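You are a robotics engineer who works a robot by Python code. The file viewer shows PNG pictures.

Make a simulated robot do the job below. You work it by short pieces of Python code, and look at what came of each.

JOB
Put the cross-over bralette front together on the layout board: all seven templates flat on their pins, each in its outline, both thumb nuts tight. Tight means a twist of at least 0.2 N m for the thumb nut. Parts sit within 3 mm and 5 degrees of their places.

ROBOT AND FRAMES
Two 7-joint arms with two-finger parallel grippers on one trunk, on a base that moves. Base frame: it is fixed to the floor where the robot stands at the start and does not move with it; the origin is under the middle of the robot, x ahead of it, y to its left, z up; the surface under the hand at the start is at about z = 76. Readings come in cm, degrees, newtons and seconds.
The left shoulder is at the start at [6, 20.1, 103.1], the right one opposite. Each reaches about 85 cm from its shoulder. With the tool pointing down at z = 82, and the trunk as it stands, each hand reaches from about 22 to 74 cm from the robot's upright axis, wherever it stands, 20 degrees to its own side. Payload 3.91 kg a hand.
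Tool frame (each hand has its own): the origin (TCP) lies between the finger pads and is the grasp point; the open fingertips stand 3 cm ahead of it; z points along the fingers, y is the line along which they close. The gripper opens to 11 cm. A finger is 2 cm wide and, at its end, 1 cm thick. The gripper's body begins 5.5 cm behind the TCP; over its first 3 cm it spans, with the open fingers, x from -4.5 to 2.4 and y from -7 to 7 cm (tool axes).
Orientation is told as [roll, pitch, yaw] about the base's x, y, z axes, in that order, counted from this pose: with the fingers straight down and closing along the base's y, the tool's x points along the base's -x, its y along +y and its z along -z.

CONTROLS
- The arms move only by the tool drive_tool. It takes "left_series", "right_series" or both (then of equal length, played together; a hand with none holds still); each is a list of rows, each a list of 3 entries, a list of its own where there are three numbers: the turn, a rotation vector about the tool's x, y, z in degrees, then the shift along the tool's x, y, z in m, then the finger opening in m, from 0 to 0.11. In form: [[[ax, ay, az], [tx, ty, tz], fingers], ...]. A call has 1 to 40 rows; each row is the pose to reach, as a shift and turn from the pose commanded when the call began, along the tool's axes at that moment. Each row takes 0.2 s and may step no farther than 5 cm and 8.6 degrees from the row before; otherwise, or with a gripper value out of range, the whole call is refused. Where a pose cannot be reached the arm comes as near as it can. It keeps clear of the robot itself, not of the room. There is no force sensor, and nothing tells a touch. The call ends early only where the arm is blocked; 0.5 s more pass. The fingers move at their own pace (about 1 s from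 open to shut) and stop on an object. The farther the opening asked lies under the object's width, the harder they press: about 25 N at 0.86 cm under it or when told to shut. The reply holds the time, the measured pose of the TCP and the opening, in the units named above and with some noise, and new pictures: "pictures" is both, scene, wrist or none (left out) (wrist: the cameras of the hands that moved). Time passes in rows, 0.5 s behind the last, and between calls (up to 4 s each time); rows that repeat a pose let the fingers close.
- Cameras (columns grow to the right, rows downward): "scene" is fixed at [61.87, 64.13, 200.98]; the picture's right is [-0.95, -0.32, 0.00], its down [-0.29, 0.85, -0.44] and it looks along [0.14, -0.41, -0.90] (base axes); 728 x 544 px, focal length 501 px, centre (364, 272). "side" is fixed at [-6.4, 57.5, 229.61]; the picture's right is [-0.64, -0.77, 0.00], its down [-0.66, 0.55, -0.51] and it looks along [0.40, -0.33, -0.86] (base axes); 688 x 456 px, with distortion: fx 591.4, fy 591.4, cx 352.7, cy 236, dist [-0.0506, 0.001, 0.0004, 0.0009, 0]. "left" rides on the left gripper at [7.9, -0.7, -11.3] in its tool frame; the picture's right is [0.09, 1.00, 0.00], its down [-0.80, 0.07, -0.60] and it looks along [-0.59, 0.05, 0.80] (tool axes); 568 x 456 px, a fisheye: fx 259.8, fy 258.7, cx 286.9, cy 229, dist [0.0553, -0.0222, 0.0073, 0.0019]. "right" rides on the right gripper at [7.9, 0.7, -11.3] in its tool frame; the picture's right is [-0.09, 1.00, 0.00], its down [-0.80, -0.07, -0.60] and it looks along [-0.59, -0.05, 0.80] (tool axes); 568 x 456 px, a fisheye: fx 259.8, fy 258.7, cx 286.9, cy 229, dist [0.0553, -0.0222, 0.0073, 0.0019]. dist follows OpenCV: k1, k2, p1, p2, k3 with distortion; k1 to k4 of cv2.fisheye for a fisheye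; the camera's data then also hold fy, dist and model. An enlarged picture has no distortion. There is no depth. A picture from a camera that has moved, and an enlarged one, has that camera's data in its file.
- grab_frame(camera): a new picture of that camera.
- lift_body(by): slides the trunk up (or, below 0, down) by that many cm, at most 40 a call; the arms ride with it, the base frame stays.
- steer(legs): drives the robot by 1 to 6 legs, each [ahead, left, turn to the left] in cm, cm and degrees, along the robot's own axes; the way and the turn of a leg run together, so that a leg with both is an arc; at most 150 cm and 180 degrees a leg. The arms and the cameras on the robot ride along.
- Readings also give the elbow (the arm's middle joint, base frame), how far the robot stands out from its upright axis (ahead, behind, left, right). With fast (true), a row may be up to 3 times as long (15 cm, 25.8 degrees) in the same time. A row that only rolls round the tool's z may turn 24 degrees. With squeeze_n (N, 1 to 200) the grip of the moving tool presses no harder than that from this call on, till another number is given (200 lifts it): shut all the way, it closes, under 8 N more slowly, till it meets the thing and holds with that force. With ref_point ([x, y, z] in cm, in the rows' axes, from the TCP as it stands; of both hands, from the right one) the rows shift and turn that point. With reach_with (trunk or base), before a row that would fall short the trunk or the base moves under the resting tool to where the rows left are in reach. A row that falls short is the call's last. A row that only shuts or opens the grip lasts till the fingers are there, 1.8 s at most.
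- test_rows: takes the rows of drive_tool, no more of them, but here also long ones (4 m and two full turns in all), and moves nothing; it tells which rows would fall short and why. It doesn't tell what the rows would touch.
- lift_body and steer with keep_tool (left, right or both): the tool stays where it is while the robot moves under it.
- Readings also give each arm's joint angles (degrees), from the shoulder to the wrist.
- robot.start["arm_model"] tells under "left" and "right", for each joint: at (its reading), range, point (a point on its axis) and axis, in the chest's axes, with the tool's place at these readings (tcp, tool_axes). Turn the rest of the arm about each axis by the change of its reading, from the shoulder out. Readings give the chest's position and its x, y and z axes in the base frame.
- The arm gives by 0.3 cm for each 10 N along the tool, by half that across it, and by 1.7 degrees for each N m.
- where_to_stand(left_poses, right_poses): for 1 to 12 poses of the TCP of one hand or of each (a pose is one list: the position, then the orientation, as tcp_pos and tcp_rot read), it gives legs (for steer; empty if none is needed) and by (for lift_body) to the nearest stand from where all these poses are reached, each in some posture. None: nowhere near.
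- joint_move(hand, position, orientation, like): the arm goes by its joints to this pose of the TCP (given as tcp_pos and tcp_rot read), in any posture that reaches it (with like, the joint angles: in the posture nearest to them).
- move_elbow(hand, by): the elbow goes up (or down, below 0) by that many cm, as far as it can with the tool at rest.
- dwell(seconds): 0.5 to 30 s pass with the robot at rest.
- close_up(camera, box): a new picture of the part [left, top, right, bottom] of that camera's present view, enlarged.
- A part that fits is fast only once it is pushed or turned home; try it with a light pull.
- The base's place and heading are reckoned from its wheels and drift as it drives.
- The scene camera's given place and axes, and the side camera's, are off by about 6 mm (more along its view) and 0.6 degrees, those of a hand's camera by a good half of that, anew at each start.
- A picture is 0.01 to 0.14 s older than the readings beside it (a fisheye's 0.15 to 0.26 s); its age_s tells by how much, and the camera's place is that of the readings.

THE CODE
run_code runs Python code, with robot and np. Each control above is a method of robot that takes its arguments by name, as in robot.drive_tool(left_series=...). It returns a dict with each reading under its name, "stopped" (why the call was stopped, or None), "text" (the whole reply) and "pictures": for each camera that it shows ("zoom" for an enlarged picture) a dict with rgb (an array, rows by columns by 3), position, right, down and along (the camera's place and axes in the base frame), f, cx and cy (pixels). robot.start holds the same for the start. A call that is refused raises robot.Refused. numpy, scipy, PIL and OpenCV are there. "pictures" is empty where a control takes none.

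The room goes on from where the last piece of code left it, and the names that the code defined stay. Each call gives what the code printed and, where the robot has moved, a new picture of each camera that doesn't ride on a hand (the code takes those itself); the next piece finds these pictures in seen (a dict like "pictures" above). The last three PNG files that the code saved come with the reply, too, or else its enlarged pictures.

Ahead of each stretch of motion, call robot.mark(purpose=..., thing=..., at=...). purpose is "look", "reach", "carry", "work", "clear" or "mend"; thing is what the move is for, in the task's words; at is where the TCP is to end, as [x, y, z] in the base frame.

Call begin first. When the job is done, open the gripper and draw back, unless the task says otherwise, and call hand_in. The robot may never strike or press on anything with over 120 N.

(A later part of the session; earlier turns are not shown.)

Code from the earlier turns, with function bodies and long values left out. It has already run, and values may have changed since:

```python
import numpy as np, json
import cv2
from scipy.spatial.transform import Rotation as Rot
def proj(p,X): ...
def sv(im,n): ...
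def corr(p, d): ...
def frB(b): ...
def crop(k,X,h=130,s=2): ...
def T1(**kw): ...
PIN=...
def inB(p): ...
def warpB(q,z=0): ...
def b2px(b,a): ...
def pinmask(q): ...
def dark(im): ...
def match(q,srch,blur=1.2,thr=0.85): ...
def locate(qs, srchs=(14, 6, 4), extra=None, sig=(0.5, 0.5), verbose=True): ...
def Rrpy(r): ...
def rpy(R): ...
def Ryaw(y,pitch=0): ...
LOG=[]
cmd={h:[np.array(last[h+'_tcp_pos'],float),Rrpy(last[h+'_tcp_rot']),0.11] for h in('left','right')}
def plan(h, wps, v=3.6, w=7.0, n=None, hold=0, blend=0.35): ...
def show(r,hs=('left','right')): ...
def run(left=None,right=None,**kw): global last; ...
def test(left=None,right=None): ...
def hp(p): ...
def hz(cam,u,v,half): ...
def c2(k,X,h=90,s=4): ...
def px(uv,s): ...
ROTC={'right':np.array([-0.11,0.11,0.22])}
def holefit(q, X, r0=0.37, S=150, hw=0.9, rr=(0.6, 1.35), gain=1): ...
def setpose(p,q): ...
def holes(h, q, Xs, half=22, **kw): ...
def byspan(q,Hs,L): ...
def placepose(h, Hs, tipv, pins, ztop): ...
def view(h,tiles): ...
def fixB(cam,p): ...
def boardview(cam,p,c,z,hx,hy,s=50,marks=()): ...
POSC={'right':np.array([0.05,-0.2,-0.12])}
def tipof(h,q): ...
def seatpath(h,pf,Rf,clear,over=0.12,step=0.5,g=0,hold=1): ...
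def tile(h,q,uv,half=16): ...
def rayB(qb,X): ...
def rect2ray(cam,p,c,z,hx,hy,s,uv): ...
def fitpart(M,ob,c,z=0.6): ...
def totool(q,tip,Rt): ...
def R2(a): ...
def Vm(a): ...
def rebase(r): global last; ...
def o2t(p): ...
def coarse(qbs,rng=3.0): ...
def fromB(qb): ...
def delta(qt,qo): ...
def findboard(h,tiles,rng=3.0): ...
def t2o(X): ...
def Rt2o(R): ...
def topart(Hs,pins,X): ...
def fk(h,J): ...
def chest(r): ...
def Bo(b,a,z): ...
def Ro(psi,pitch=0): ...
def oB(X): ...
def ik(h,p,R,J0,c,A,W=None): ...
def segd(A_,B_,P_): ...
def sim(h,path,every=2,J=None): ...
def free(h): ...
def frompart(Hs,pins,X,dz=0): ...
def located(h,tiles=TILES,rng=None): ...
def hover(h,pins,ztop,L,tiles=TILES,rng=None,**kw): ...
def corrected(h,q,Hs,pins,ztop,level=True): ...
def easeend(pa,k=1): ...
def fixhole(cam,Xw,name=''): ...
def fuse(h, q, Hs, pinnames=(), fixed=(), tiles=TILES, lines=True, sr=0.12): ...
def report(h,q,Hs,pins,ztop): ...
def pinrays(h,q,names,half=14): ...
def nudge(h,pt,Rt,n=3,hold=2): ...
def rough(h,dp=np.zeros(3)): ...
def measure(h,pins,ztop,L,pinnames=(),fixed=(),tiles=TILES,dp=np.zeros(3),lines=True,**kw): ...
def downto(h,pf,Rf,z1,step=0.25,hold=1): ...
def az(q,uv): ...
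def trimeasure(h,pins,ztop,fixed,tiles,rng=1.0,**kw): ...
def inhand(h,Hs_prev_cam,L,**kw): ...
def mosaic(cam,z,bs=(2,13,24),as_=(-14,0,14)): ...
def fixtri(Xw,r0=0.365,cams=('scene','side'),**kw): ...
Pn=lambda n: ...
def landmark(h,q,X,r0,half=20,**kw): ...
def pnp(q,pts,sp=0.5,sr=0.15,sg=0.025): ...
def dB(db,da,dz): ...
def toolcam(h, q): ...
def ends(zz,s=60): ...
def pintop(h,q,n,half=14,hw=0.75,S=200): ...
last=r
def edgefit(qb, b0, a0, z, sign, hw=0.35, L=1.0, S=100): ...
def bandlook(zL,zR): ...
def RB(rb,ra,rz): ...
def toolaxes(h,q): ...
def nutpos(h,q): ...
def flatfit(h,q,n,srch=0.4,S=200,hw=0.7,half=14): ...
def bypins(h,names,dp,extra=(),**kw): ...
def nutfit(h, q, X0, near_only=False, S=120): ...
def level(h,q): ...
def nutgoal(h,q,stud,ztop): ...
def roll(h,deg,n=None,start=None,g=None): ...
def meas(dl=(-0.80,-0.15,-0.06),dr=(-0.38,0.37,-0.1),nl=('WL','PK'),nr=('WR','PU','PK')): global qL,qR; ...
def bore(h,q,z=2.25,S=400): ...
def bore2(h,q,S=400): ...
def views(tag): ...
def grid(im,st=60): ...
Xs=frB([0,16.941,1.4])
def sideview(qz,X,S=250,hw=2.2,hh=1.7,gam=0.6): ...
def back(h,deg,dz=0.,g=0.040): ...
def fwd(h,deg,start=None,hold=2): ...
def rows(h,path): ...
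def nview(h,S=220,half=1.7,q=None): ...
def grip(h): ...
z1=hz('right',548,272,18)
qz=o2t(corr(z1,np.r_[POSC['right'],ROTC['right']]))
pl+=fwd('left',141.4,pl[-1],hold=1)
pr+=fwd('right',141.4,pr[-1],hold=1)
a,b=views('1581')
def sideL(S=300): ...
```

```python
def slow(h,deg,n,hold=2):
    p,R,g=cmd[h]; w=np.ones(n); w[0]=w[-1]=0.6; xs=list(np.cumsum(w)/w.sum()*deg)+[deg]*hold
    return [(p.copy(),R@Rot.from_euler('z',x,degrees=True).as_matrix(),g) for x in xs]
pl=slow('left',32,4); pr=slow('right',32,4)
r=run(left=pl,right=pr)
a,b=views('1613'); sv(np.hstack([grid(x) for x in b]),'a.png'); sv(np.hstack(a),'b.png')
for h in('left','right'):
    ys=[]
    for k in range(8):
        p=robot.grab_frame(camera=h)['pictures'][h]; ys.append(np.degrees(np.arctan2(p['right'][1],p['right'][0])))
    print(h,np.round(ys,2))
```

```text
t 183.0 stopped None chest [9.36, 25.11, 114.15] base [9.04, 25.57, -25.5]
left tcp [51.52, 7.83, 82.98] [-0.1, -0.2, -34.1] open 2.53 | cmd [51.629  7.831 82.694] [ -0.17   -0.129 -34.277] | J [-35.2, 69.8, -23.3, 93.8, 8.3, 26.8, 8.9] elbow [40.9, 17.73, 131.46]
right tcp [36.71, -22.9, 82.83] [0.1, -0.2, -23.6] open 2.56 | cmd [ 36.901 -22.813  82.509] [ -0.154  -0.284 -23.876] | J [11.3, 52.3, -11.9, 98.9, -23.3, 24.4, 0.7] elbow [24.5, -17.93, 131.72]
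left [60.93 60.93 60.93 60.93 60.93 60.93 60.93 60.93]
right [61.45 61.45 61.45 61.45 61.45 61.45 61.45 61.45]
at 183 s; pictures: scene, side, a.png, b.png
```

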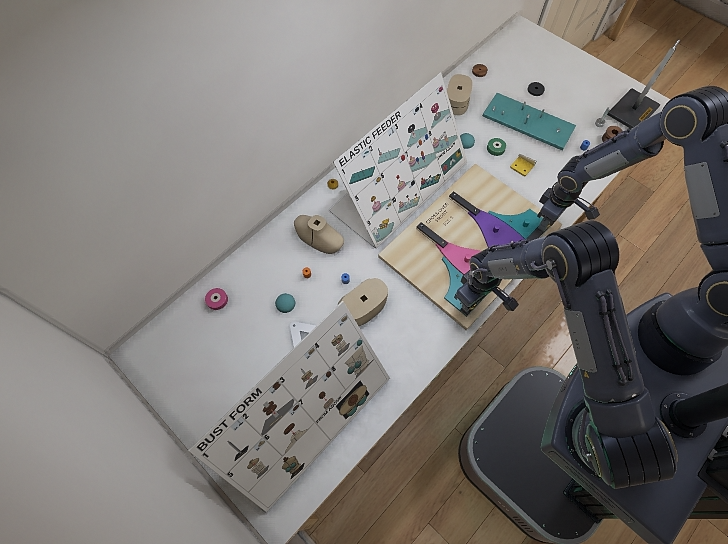

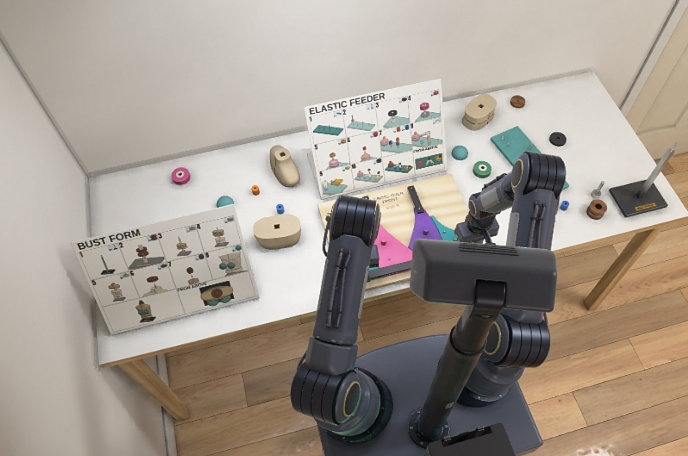

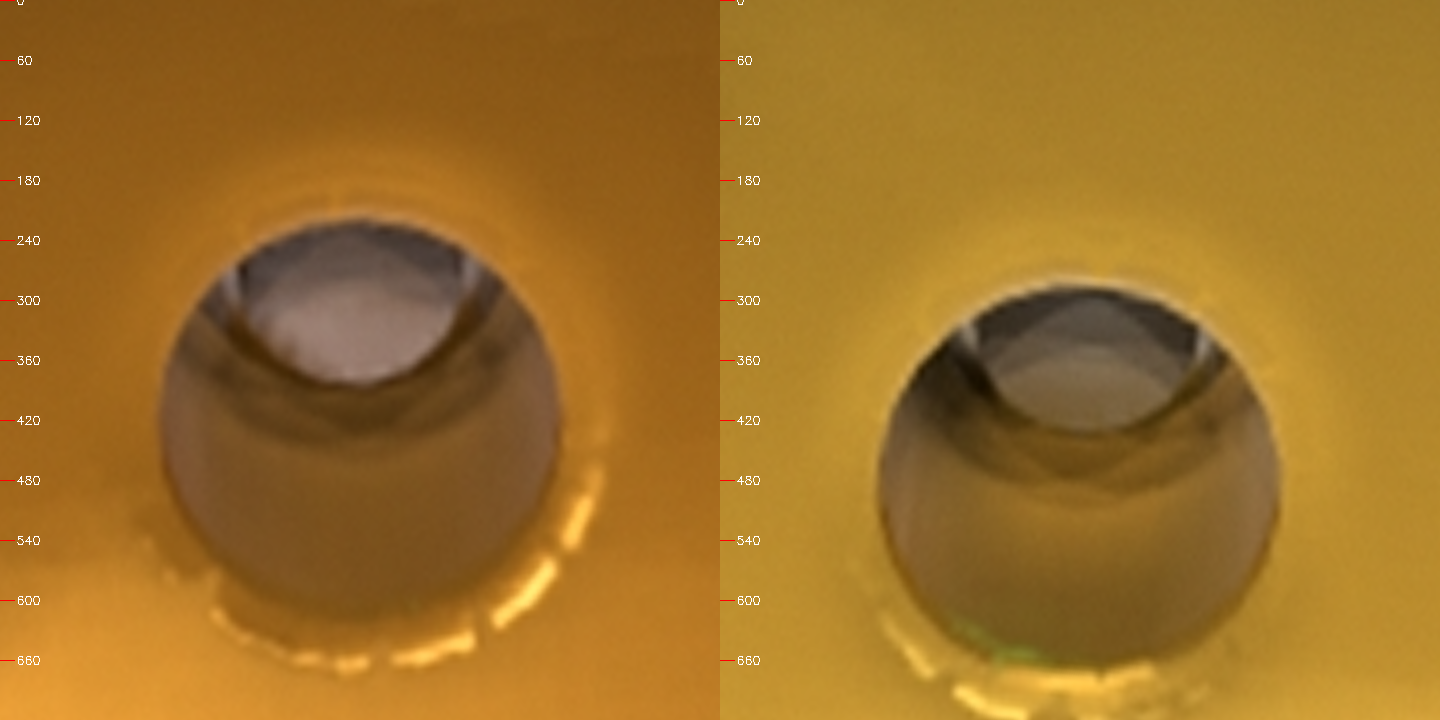

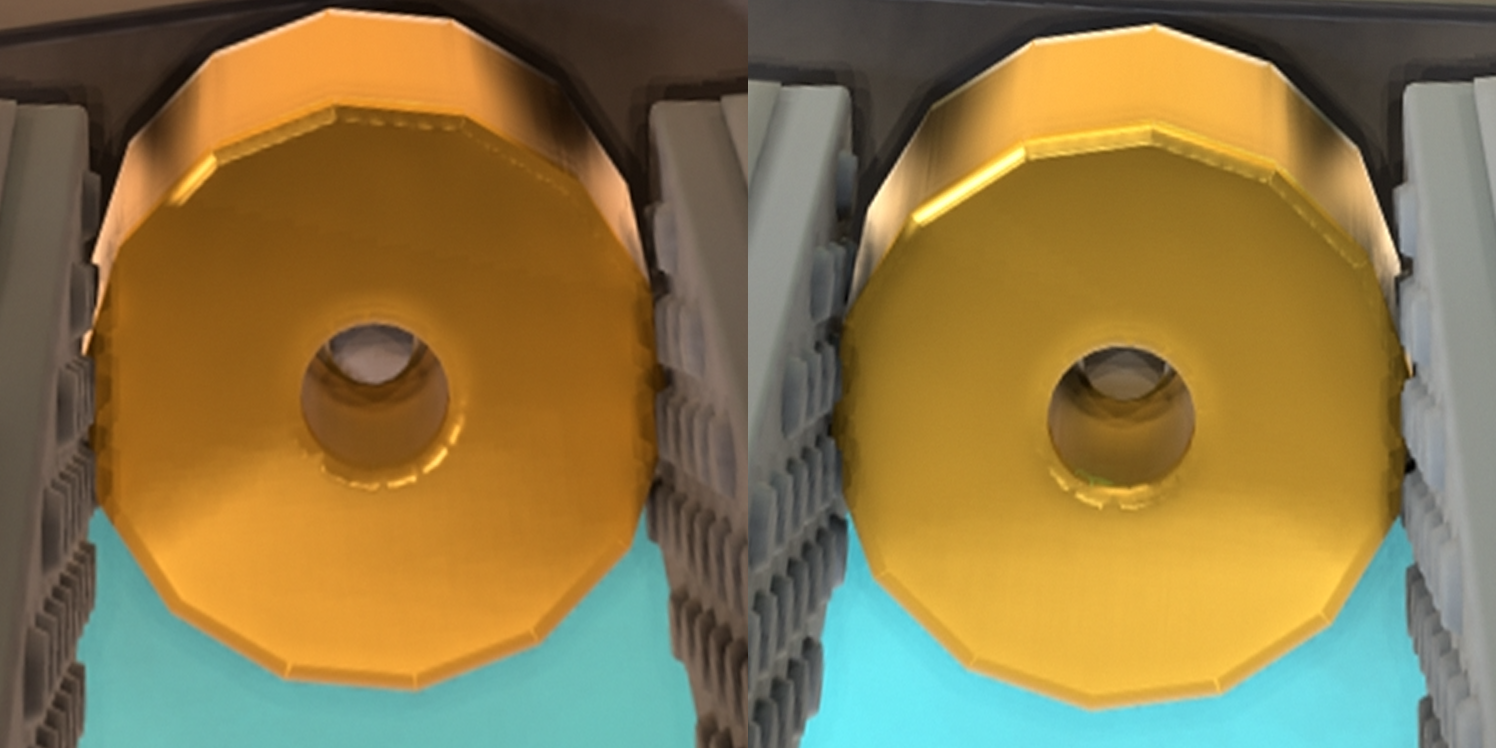

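```python
print(last['text'])
print([k for k in last.keys()])
import collections
for h in('left','right'):
    print(h,[round(((r_[h+'_tcp_rot'][2]-rpy(c[h][1])[2])+180)%360-180,2) for c,r_ in LOG[-13:]])
    print(h,[r_[h+'_opening'] for c,r_ in LOG[-13:]])
print([i for i,(c,r_) in enumerate(LOG) if 'squeez' in r_['text'].lower() or 'limit' in r_['text'].lower()])
import linecache
hits=[(k,[l.strip() for l in v[2] if 'squeeze_n' in l]) for k,v in linecache.cache.items() if len(v)>2 and any('squeeze_n' in l for l in v[2])]
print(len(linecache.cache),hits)
```

```text
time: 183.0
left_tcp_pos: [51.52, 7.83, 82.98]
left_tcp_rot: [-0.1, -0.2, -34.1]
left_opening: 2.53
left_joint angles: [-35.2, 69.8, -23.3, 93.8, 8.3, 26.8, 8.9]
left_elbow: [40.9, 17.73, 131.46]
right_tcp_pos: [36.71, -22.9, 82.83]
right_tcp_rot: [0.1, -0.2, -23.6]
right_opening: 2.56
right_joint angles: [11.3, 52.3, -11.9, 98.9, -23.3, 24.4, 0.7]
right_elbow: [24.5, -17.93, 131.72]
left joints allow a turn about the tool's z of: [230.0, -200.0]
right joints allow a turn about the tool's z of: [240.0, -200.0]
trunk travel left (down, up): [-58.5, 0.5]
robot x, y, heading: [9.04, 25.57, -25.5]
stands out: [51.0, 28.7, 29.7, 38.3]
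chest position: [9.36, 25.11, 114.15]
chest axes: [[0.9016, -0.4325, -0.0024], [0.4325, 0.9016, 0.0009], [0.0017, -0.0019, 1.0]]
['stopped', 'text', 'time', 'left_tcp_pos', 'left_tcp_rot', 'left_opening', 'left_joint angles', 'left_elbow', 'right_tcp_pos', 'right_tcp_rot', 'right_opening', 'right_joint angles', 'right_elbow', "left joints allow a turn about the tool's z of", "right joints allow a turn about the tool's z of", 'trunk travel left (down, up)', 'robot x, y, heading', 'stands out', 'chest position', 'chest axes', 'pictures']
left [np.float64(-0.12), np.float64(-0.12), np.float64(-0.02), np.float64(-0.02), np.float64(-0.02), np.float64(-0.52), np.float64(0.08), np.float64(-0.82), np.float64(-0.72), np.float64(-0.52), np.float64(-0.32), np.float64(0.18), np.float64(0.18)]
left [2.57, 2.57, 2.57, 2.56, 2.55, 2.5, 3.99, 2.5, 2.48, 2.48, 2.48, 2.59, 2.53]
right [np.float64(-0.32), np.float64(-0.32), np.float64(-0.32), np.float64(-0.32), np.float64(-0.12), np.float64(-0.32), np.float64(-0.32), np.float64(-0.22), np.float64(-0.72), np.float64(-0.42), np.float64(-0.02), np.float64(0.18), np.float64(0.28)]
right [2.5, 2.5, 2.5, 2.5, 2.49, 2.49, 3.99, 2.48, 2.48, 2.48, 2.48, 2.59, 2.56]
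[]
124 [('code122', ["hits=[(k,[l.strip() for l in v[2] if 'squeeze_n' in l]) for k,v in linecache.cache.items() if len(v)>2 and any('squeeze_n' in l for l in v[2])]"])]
at 183 s; pictures: none, as the robot has not moved
```

```python
P={}
for h in('left','right'):
    p,R,_=cmd[h]; sv_=list(cmd[h]); cmd[h]=[p,R,0.042]
    pa=plan(h,[(p+dB(0,0,4.5),R,0.048),(p+dB(-11,0,14),Ro(0,0) if False else R,0.08)],v=3.0,hold=1)
    cmd[h]=sv_; P[h]=[(p.copy(),R,0.042)]+pa
    print(h,[(oB(x[0]).round(1).tolist(),round(x[2],3)) for x in P[h]])
test(left=P['left'],right=P['right'])
```

```text
left [([0.2, 17.4, 82.7], 0.042), ([0.2, 17.4, 83.4], 0.043), ([0.2, 17.4, 85.4], 0.046), ([-0.6, 17.4, 87.8], 0.05), ([-2.5, 17.4, 89.6], 0.056), ([-4.6, 17.4, 91.4], 0.062), ([-6.6, 17.4, 93.1], 0.068), ([-8.7, 17.4, 94.9], 0.074), ([-10.2, 17.4, 96.2], 0.079), ([-10.8, 17.4, 96.7], 0.08), ([-10.8, 17.4, 96.7], 0.08)]
right [([0.1, -16.6, 82.5], 0.042), ([0.1, -16.6, 83.2], 0.043), ([0.1, -16.6, 85.2], 0.046), ([-0.7, -16.6, 87.6], 0.05), ([-2.6, -16.6, 89.4], 0.056), ([-4.7, -16.6, 91.2], 0.062), ([-6.8, -16.6, 93.0], 0.068), ([-8.8, -16.6, 94.7], 0.074), ([-10.4, -16.6, 96.1], 0.079), ([-10.9, -16.6, 96.5], 0.08), ([-10.9, -16.6, 96.5], 0.08)]
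11 every row is in reach
at 183 s; pictures: scene, side
```

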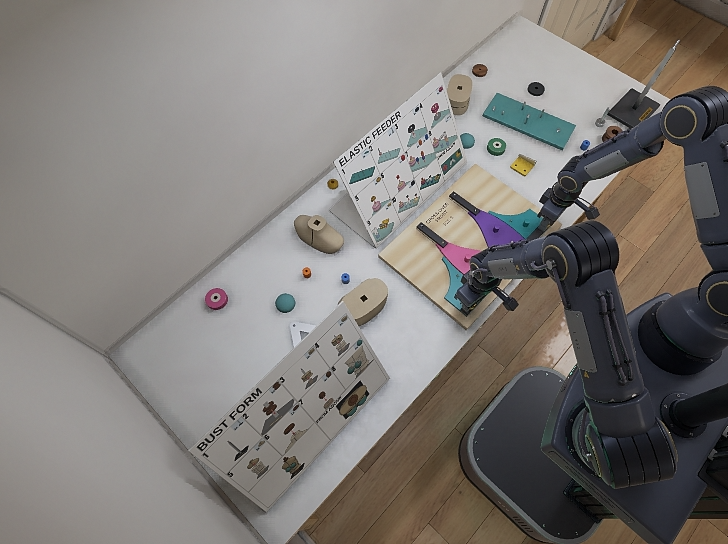

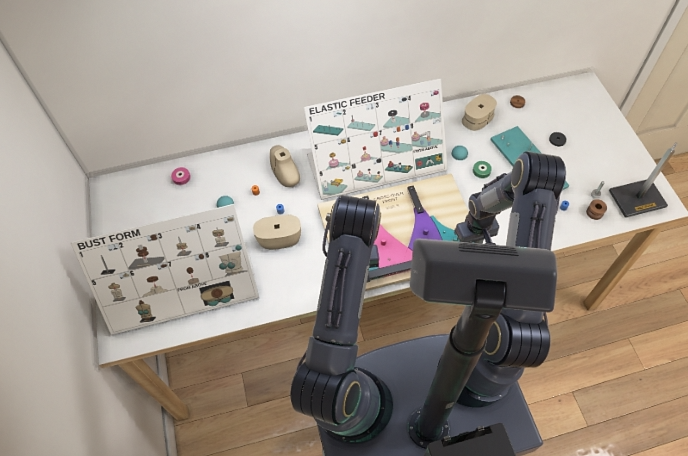

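```python
robot.mark(purpose='clear',thing='thumb nut',at=P['left'][-1][0].round(1).tolist())
r=run(left=P['left'],right=P['right'])
qL=rough('left',np.array([-0.6,-0.17,0.])); qR=rough('right',np.array([-0.37,0.43,-0.1]))
sv(np.hstack([qL['rgb'],qR['rgb']]),'a.png')
sv(mosaic('scene',0.5),'b.png')
V=[]
for h,q,st in(('left',qL,'SL'),('right',qR,'SR')):
    X=frB([0,PIN[st][1],1.6]); z=tile(h,q,proj(q,X)[0],36); V.append(sideview(z,X,110,hw=3.2,hh=2.6,gam=0.7))
sv(np.hstack(V),'c.png')
```

```text
t 186.4 stopped None chest [9.27, 25.01, 114.13] base [9.04, 25.57, -25.5]
left tcp [41.64, 12.37, 96.93] [-0.1, 0.1, -34.2] open 8.03 | cmd [41.699 12.563 96.694] [ -0.17   -0.129 -34.277] | J [-56.3, 44.3, -30.5, 117.4, 7.1, 33.6, 16.6] elbow [30.83, 25.89, 143.76]
right tcp [26.85, -18.29, 96.79] [0.4, -0.4, -24.4] open 8.04 | cmd [ 26.971 -18.082  96.509] [ -0.154  -0.284 -23.876] | J [5.6, 20.0, -15.0, 123.4, -25.4, 32.8, 0.1] elbow [11.01, -11.09, 143.64]
elevation 56.80178852256029
elevation 55.510189360552275
at 186 s; pictures: scene, side, a.png, b.png, c.png
```

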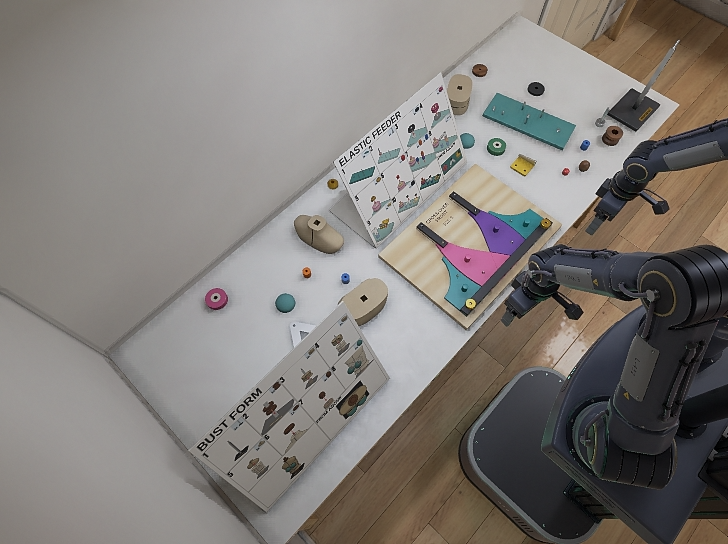

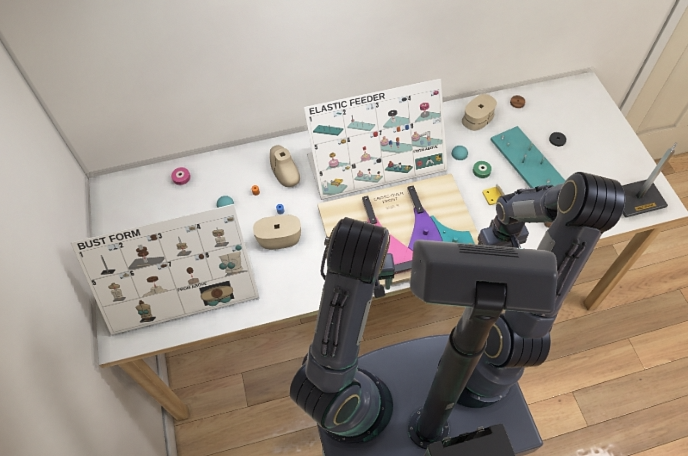

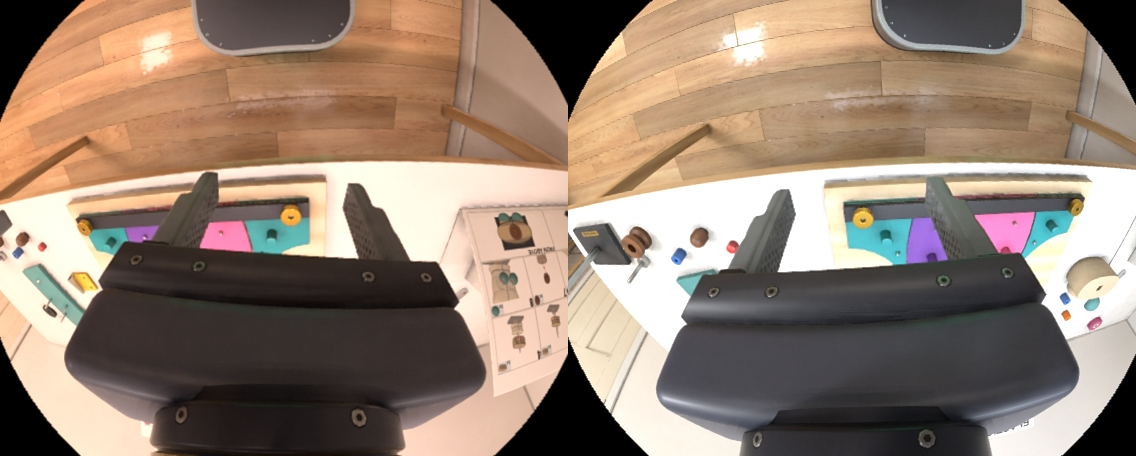

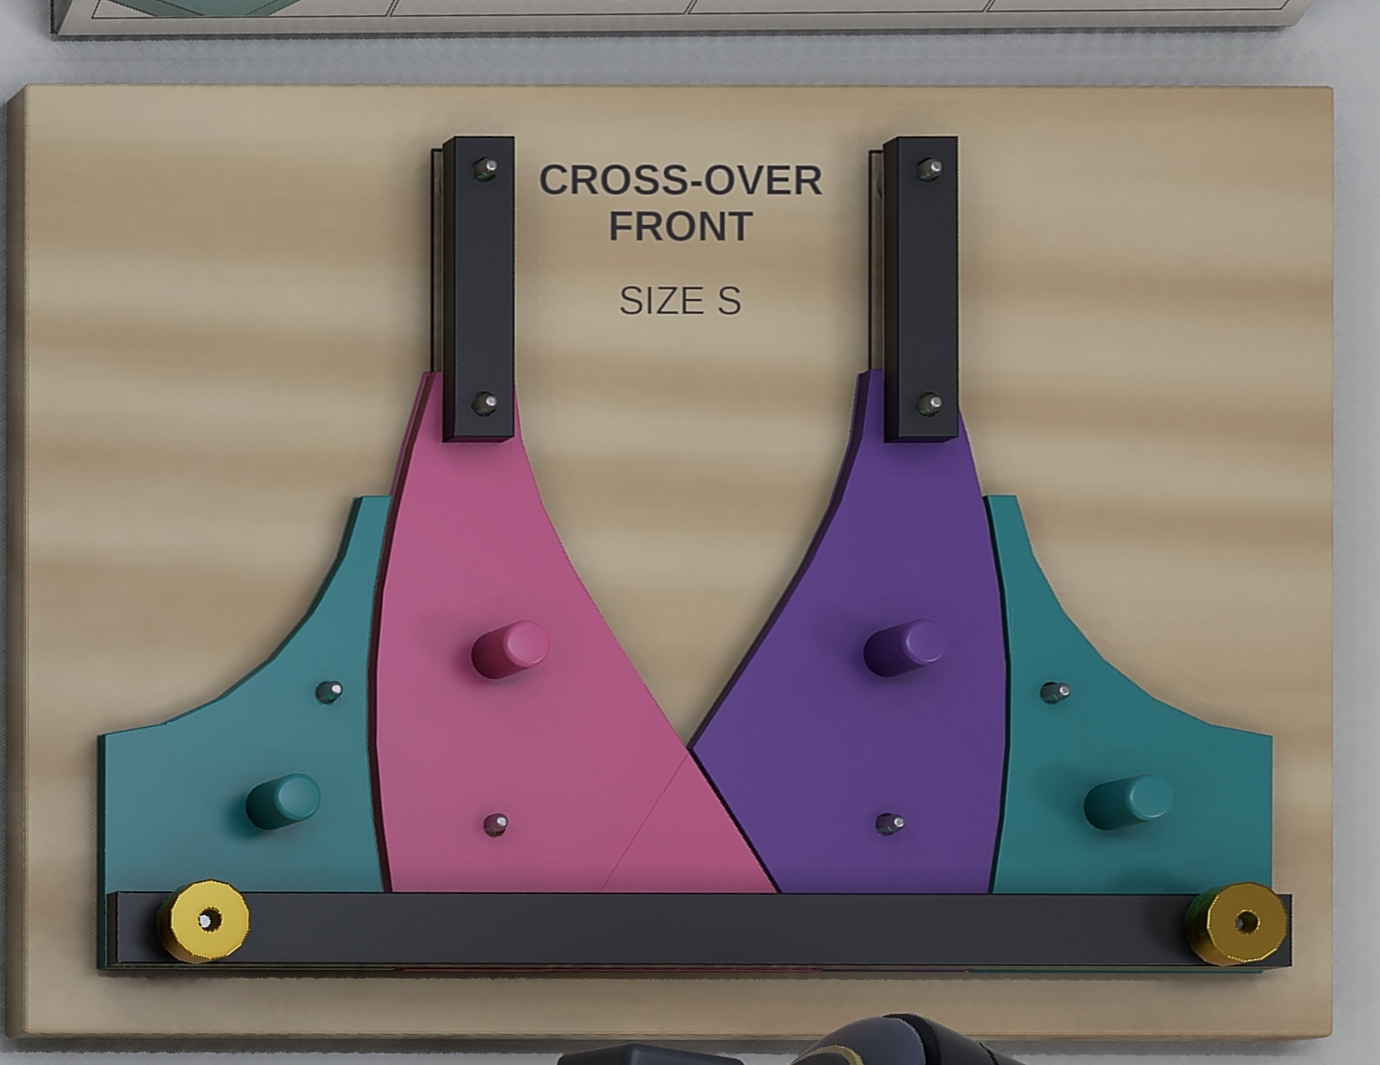

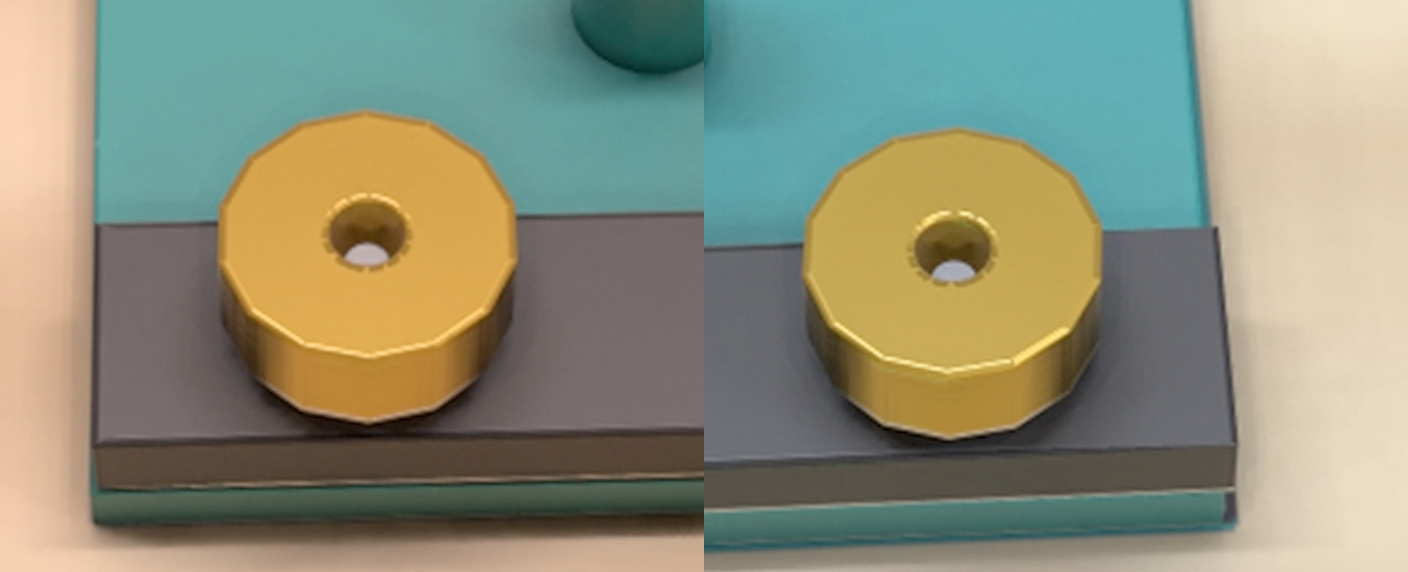

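```python
V=[]
for h,q,st in(('right',qR,'SL'),('left',qL,'SR')):
    X=frB([0,PIN[st][1],1.6]); z=tile(h,q,proj(q,X)[0],24); V.append(sideview(z,X,130,hw=2.7,hh=2.2,gam=0.65))
sv(np.hstack(V),'a.png')
V=[]
for h,q,a_ in(('left',qL,8),('right',qR,-8)):
    X=frB([-1,a_,0.7]); z=tile(h,q,proj(q,X)[0],60); V.append(sideview(z,X,80,hw=8,hh=2.6,gam=0.7))
sv(np.vstack(V),'b.png')
s0=robot.start['pictures']['scene']['rgb']; s1=robot.grab_frame(camera='scene')['pictures']['scene']['rgb']
sv(cv2.resize(np.hstack([s0[:480,150:700],s1[:480,150:700]]),None,fx=1.4,fy=1.4,interpolation=cv2.INTER_CUBIC),'c.png')
```

```text
elevation 36.41054093844716
elevation 36.45353733712652
elevation 55.857186446625306
elevation 55.471072768662765
at 186 s; pictures: a.png, b.png, c.png
```

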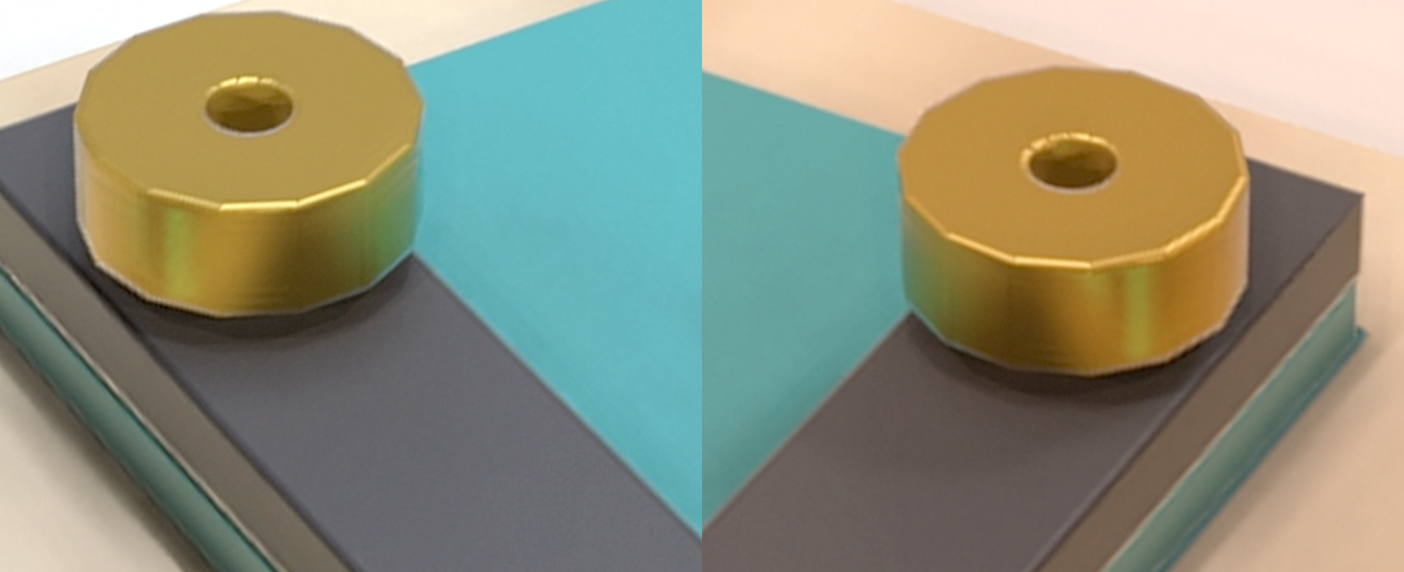

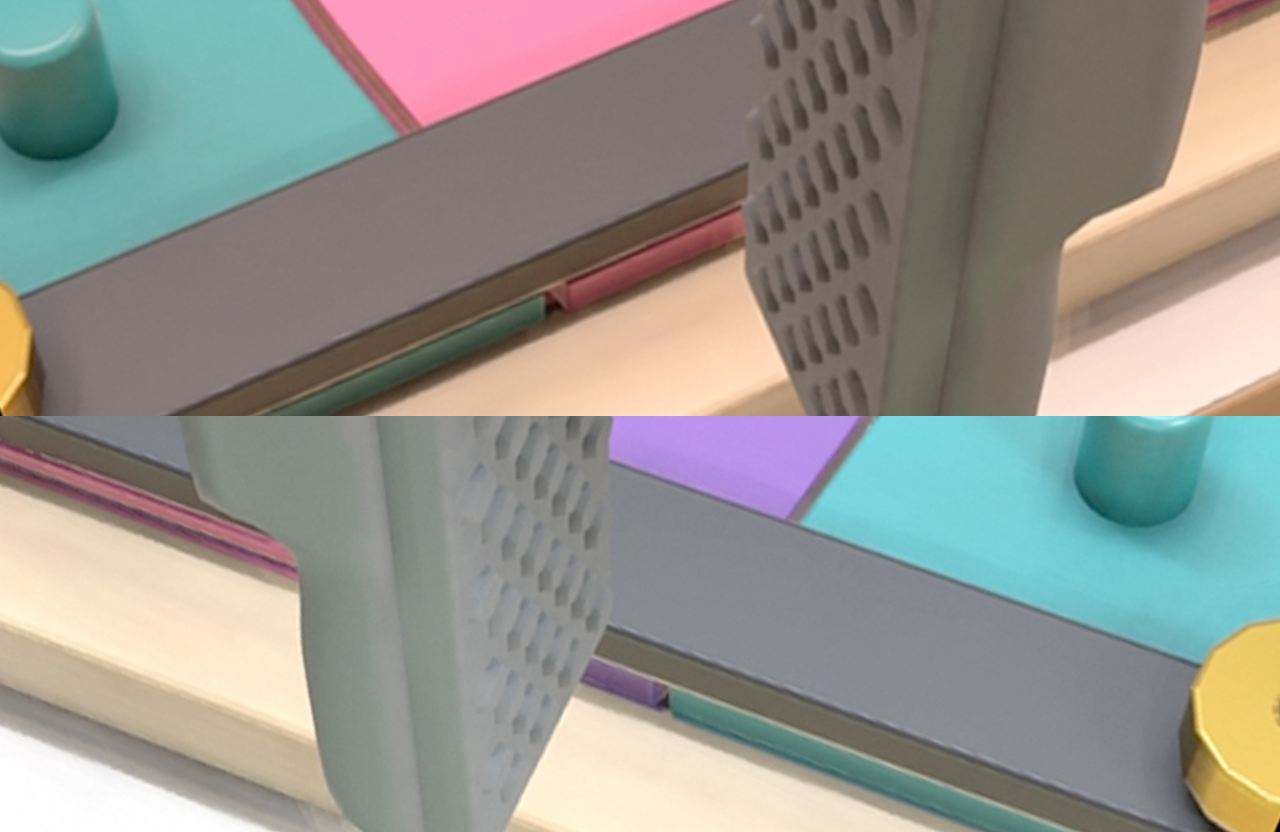

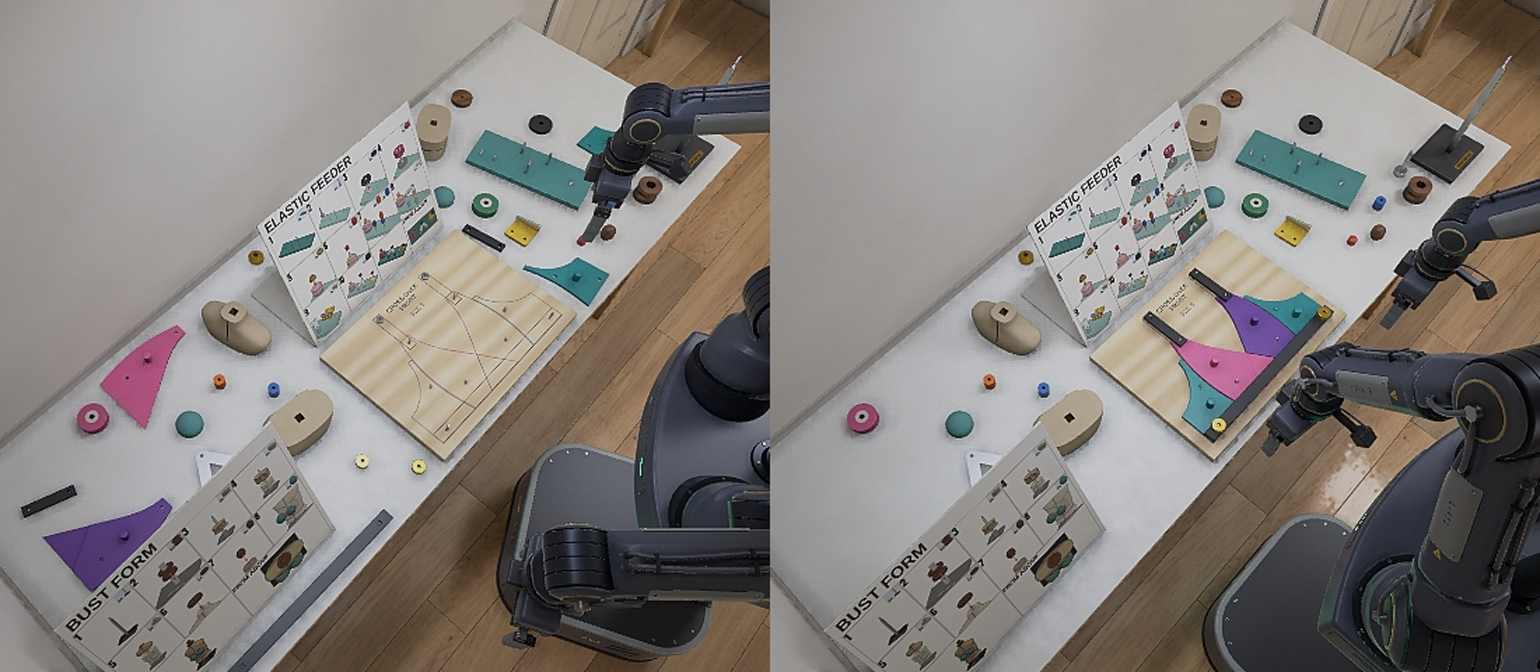

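Request:
hand_in()

```text
Handed in.
```

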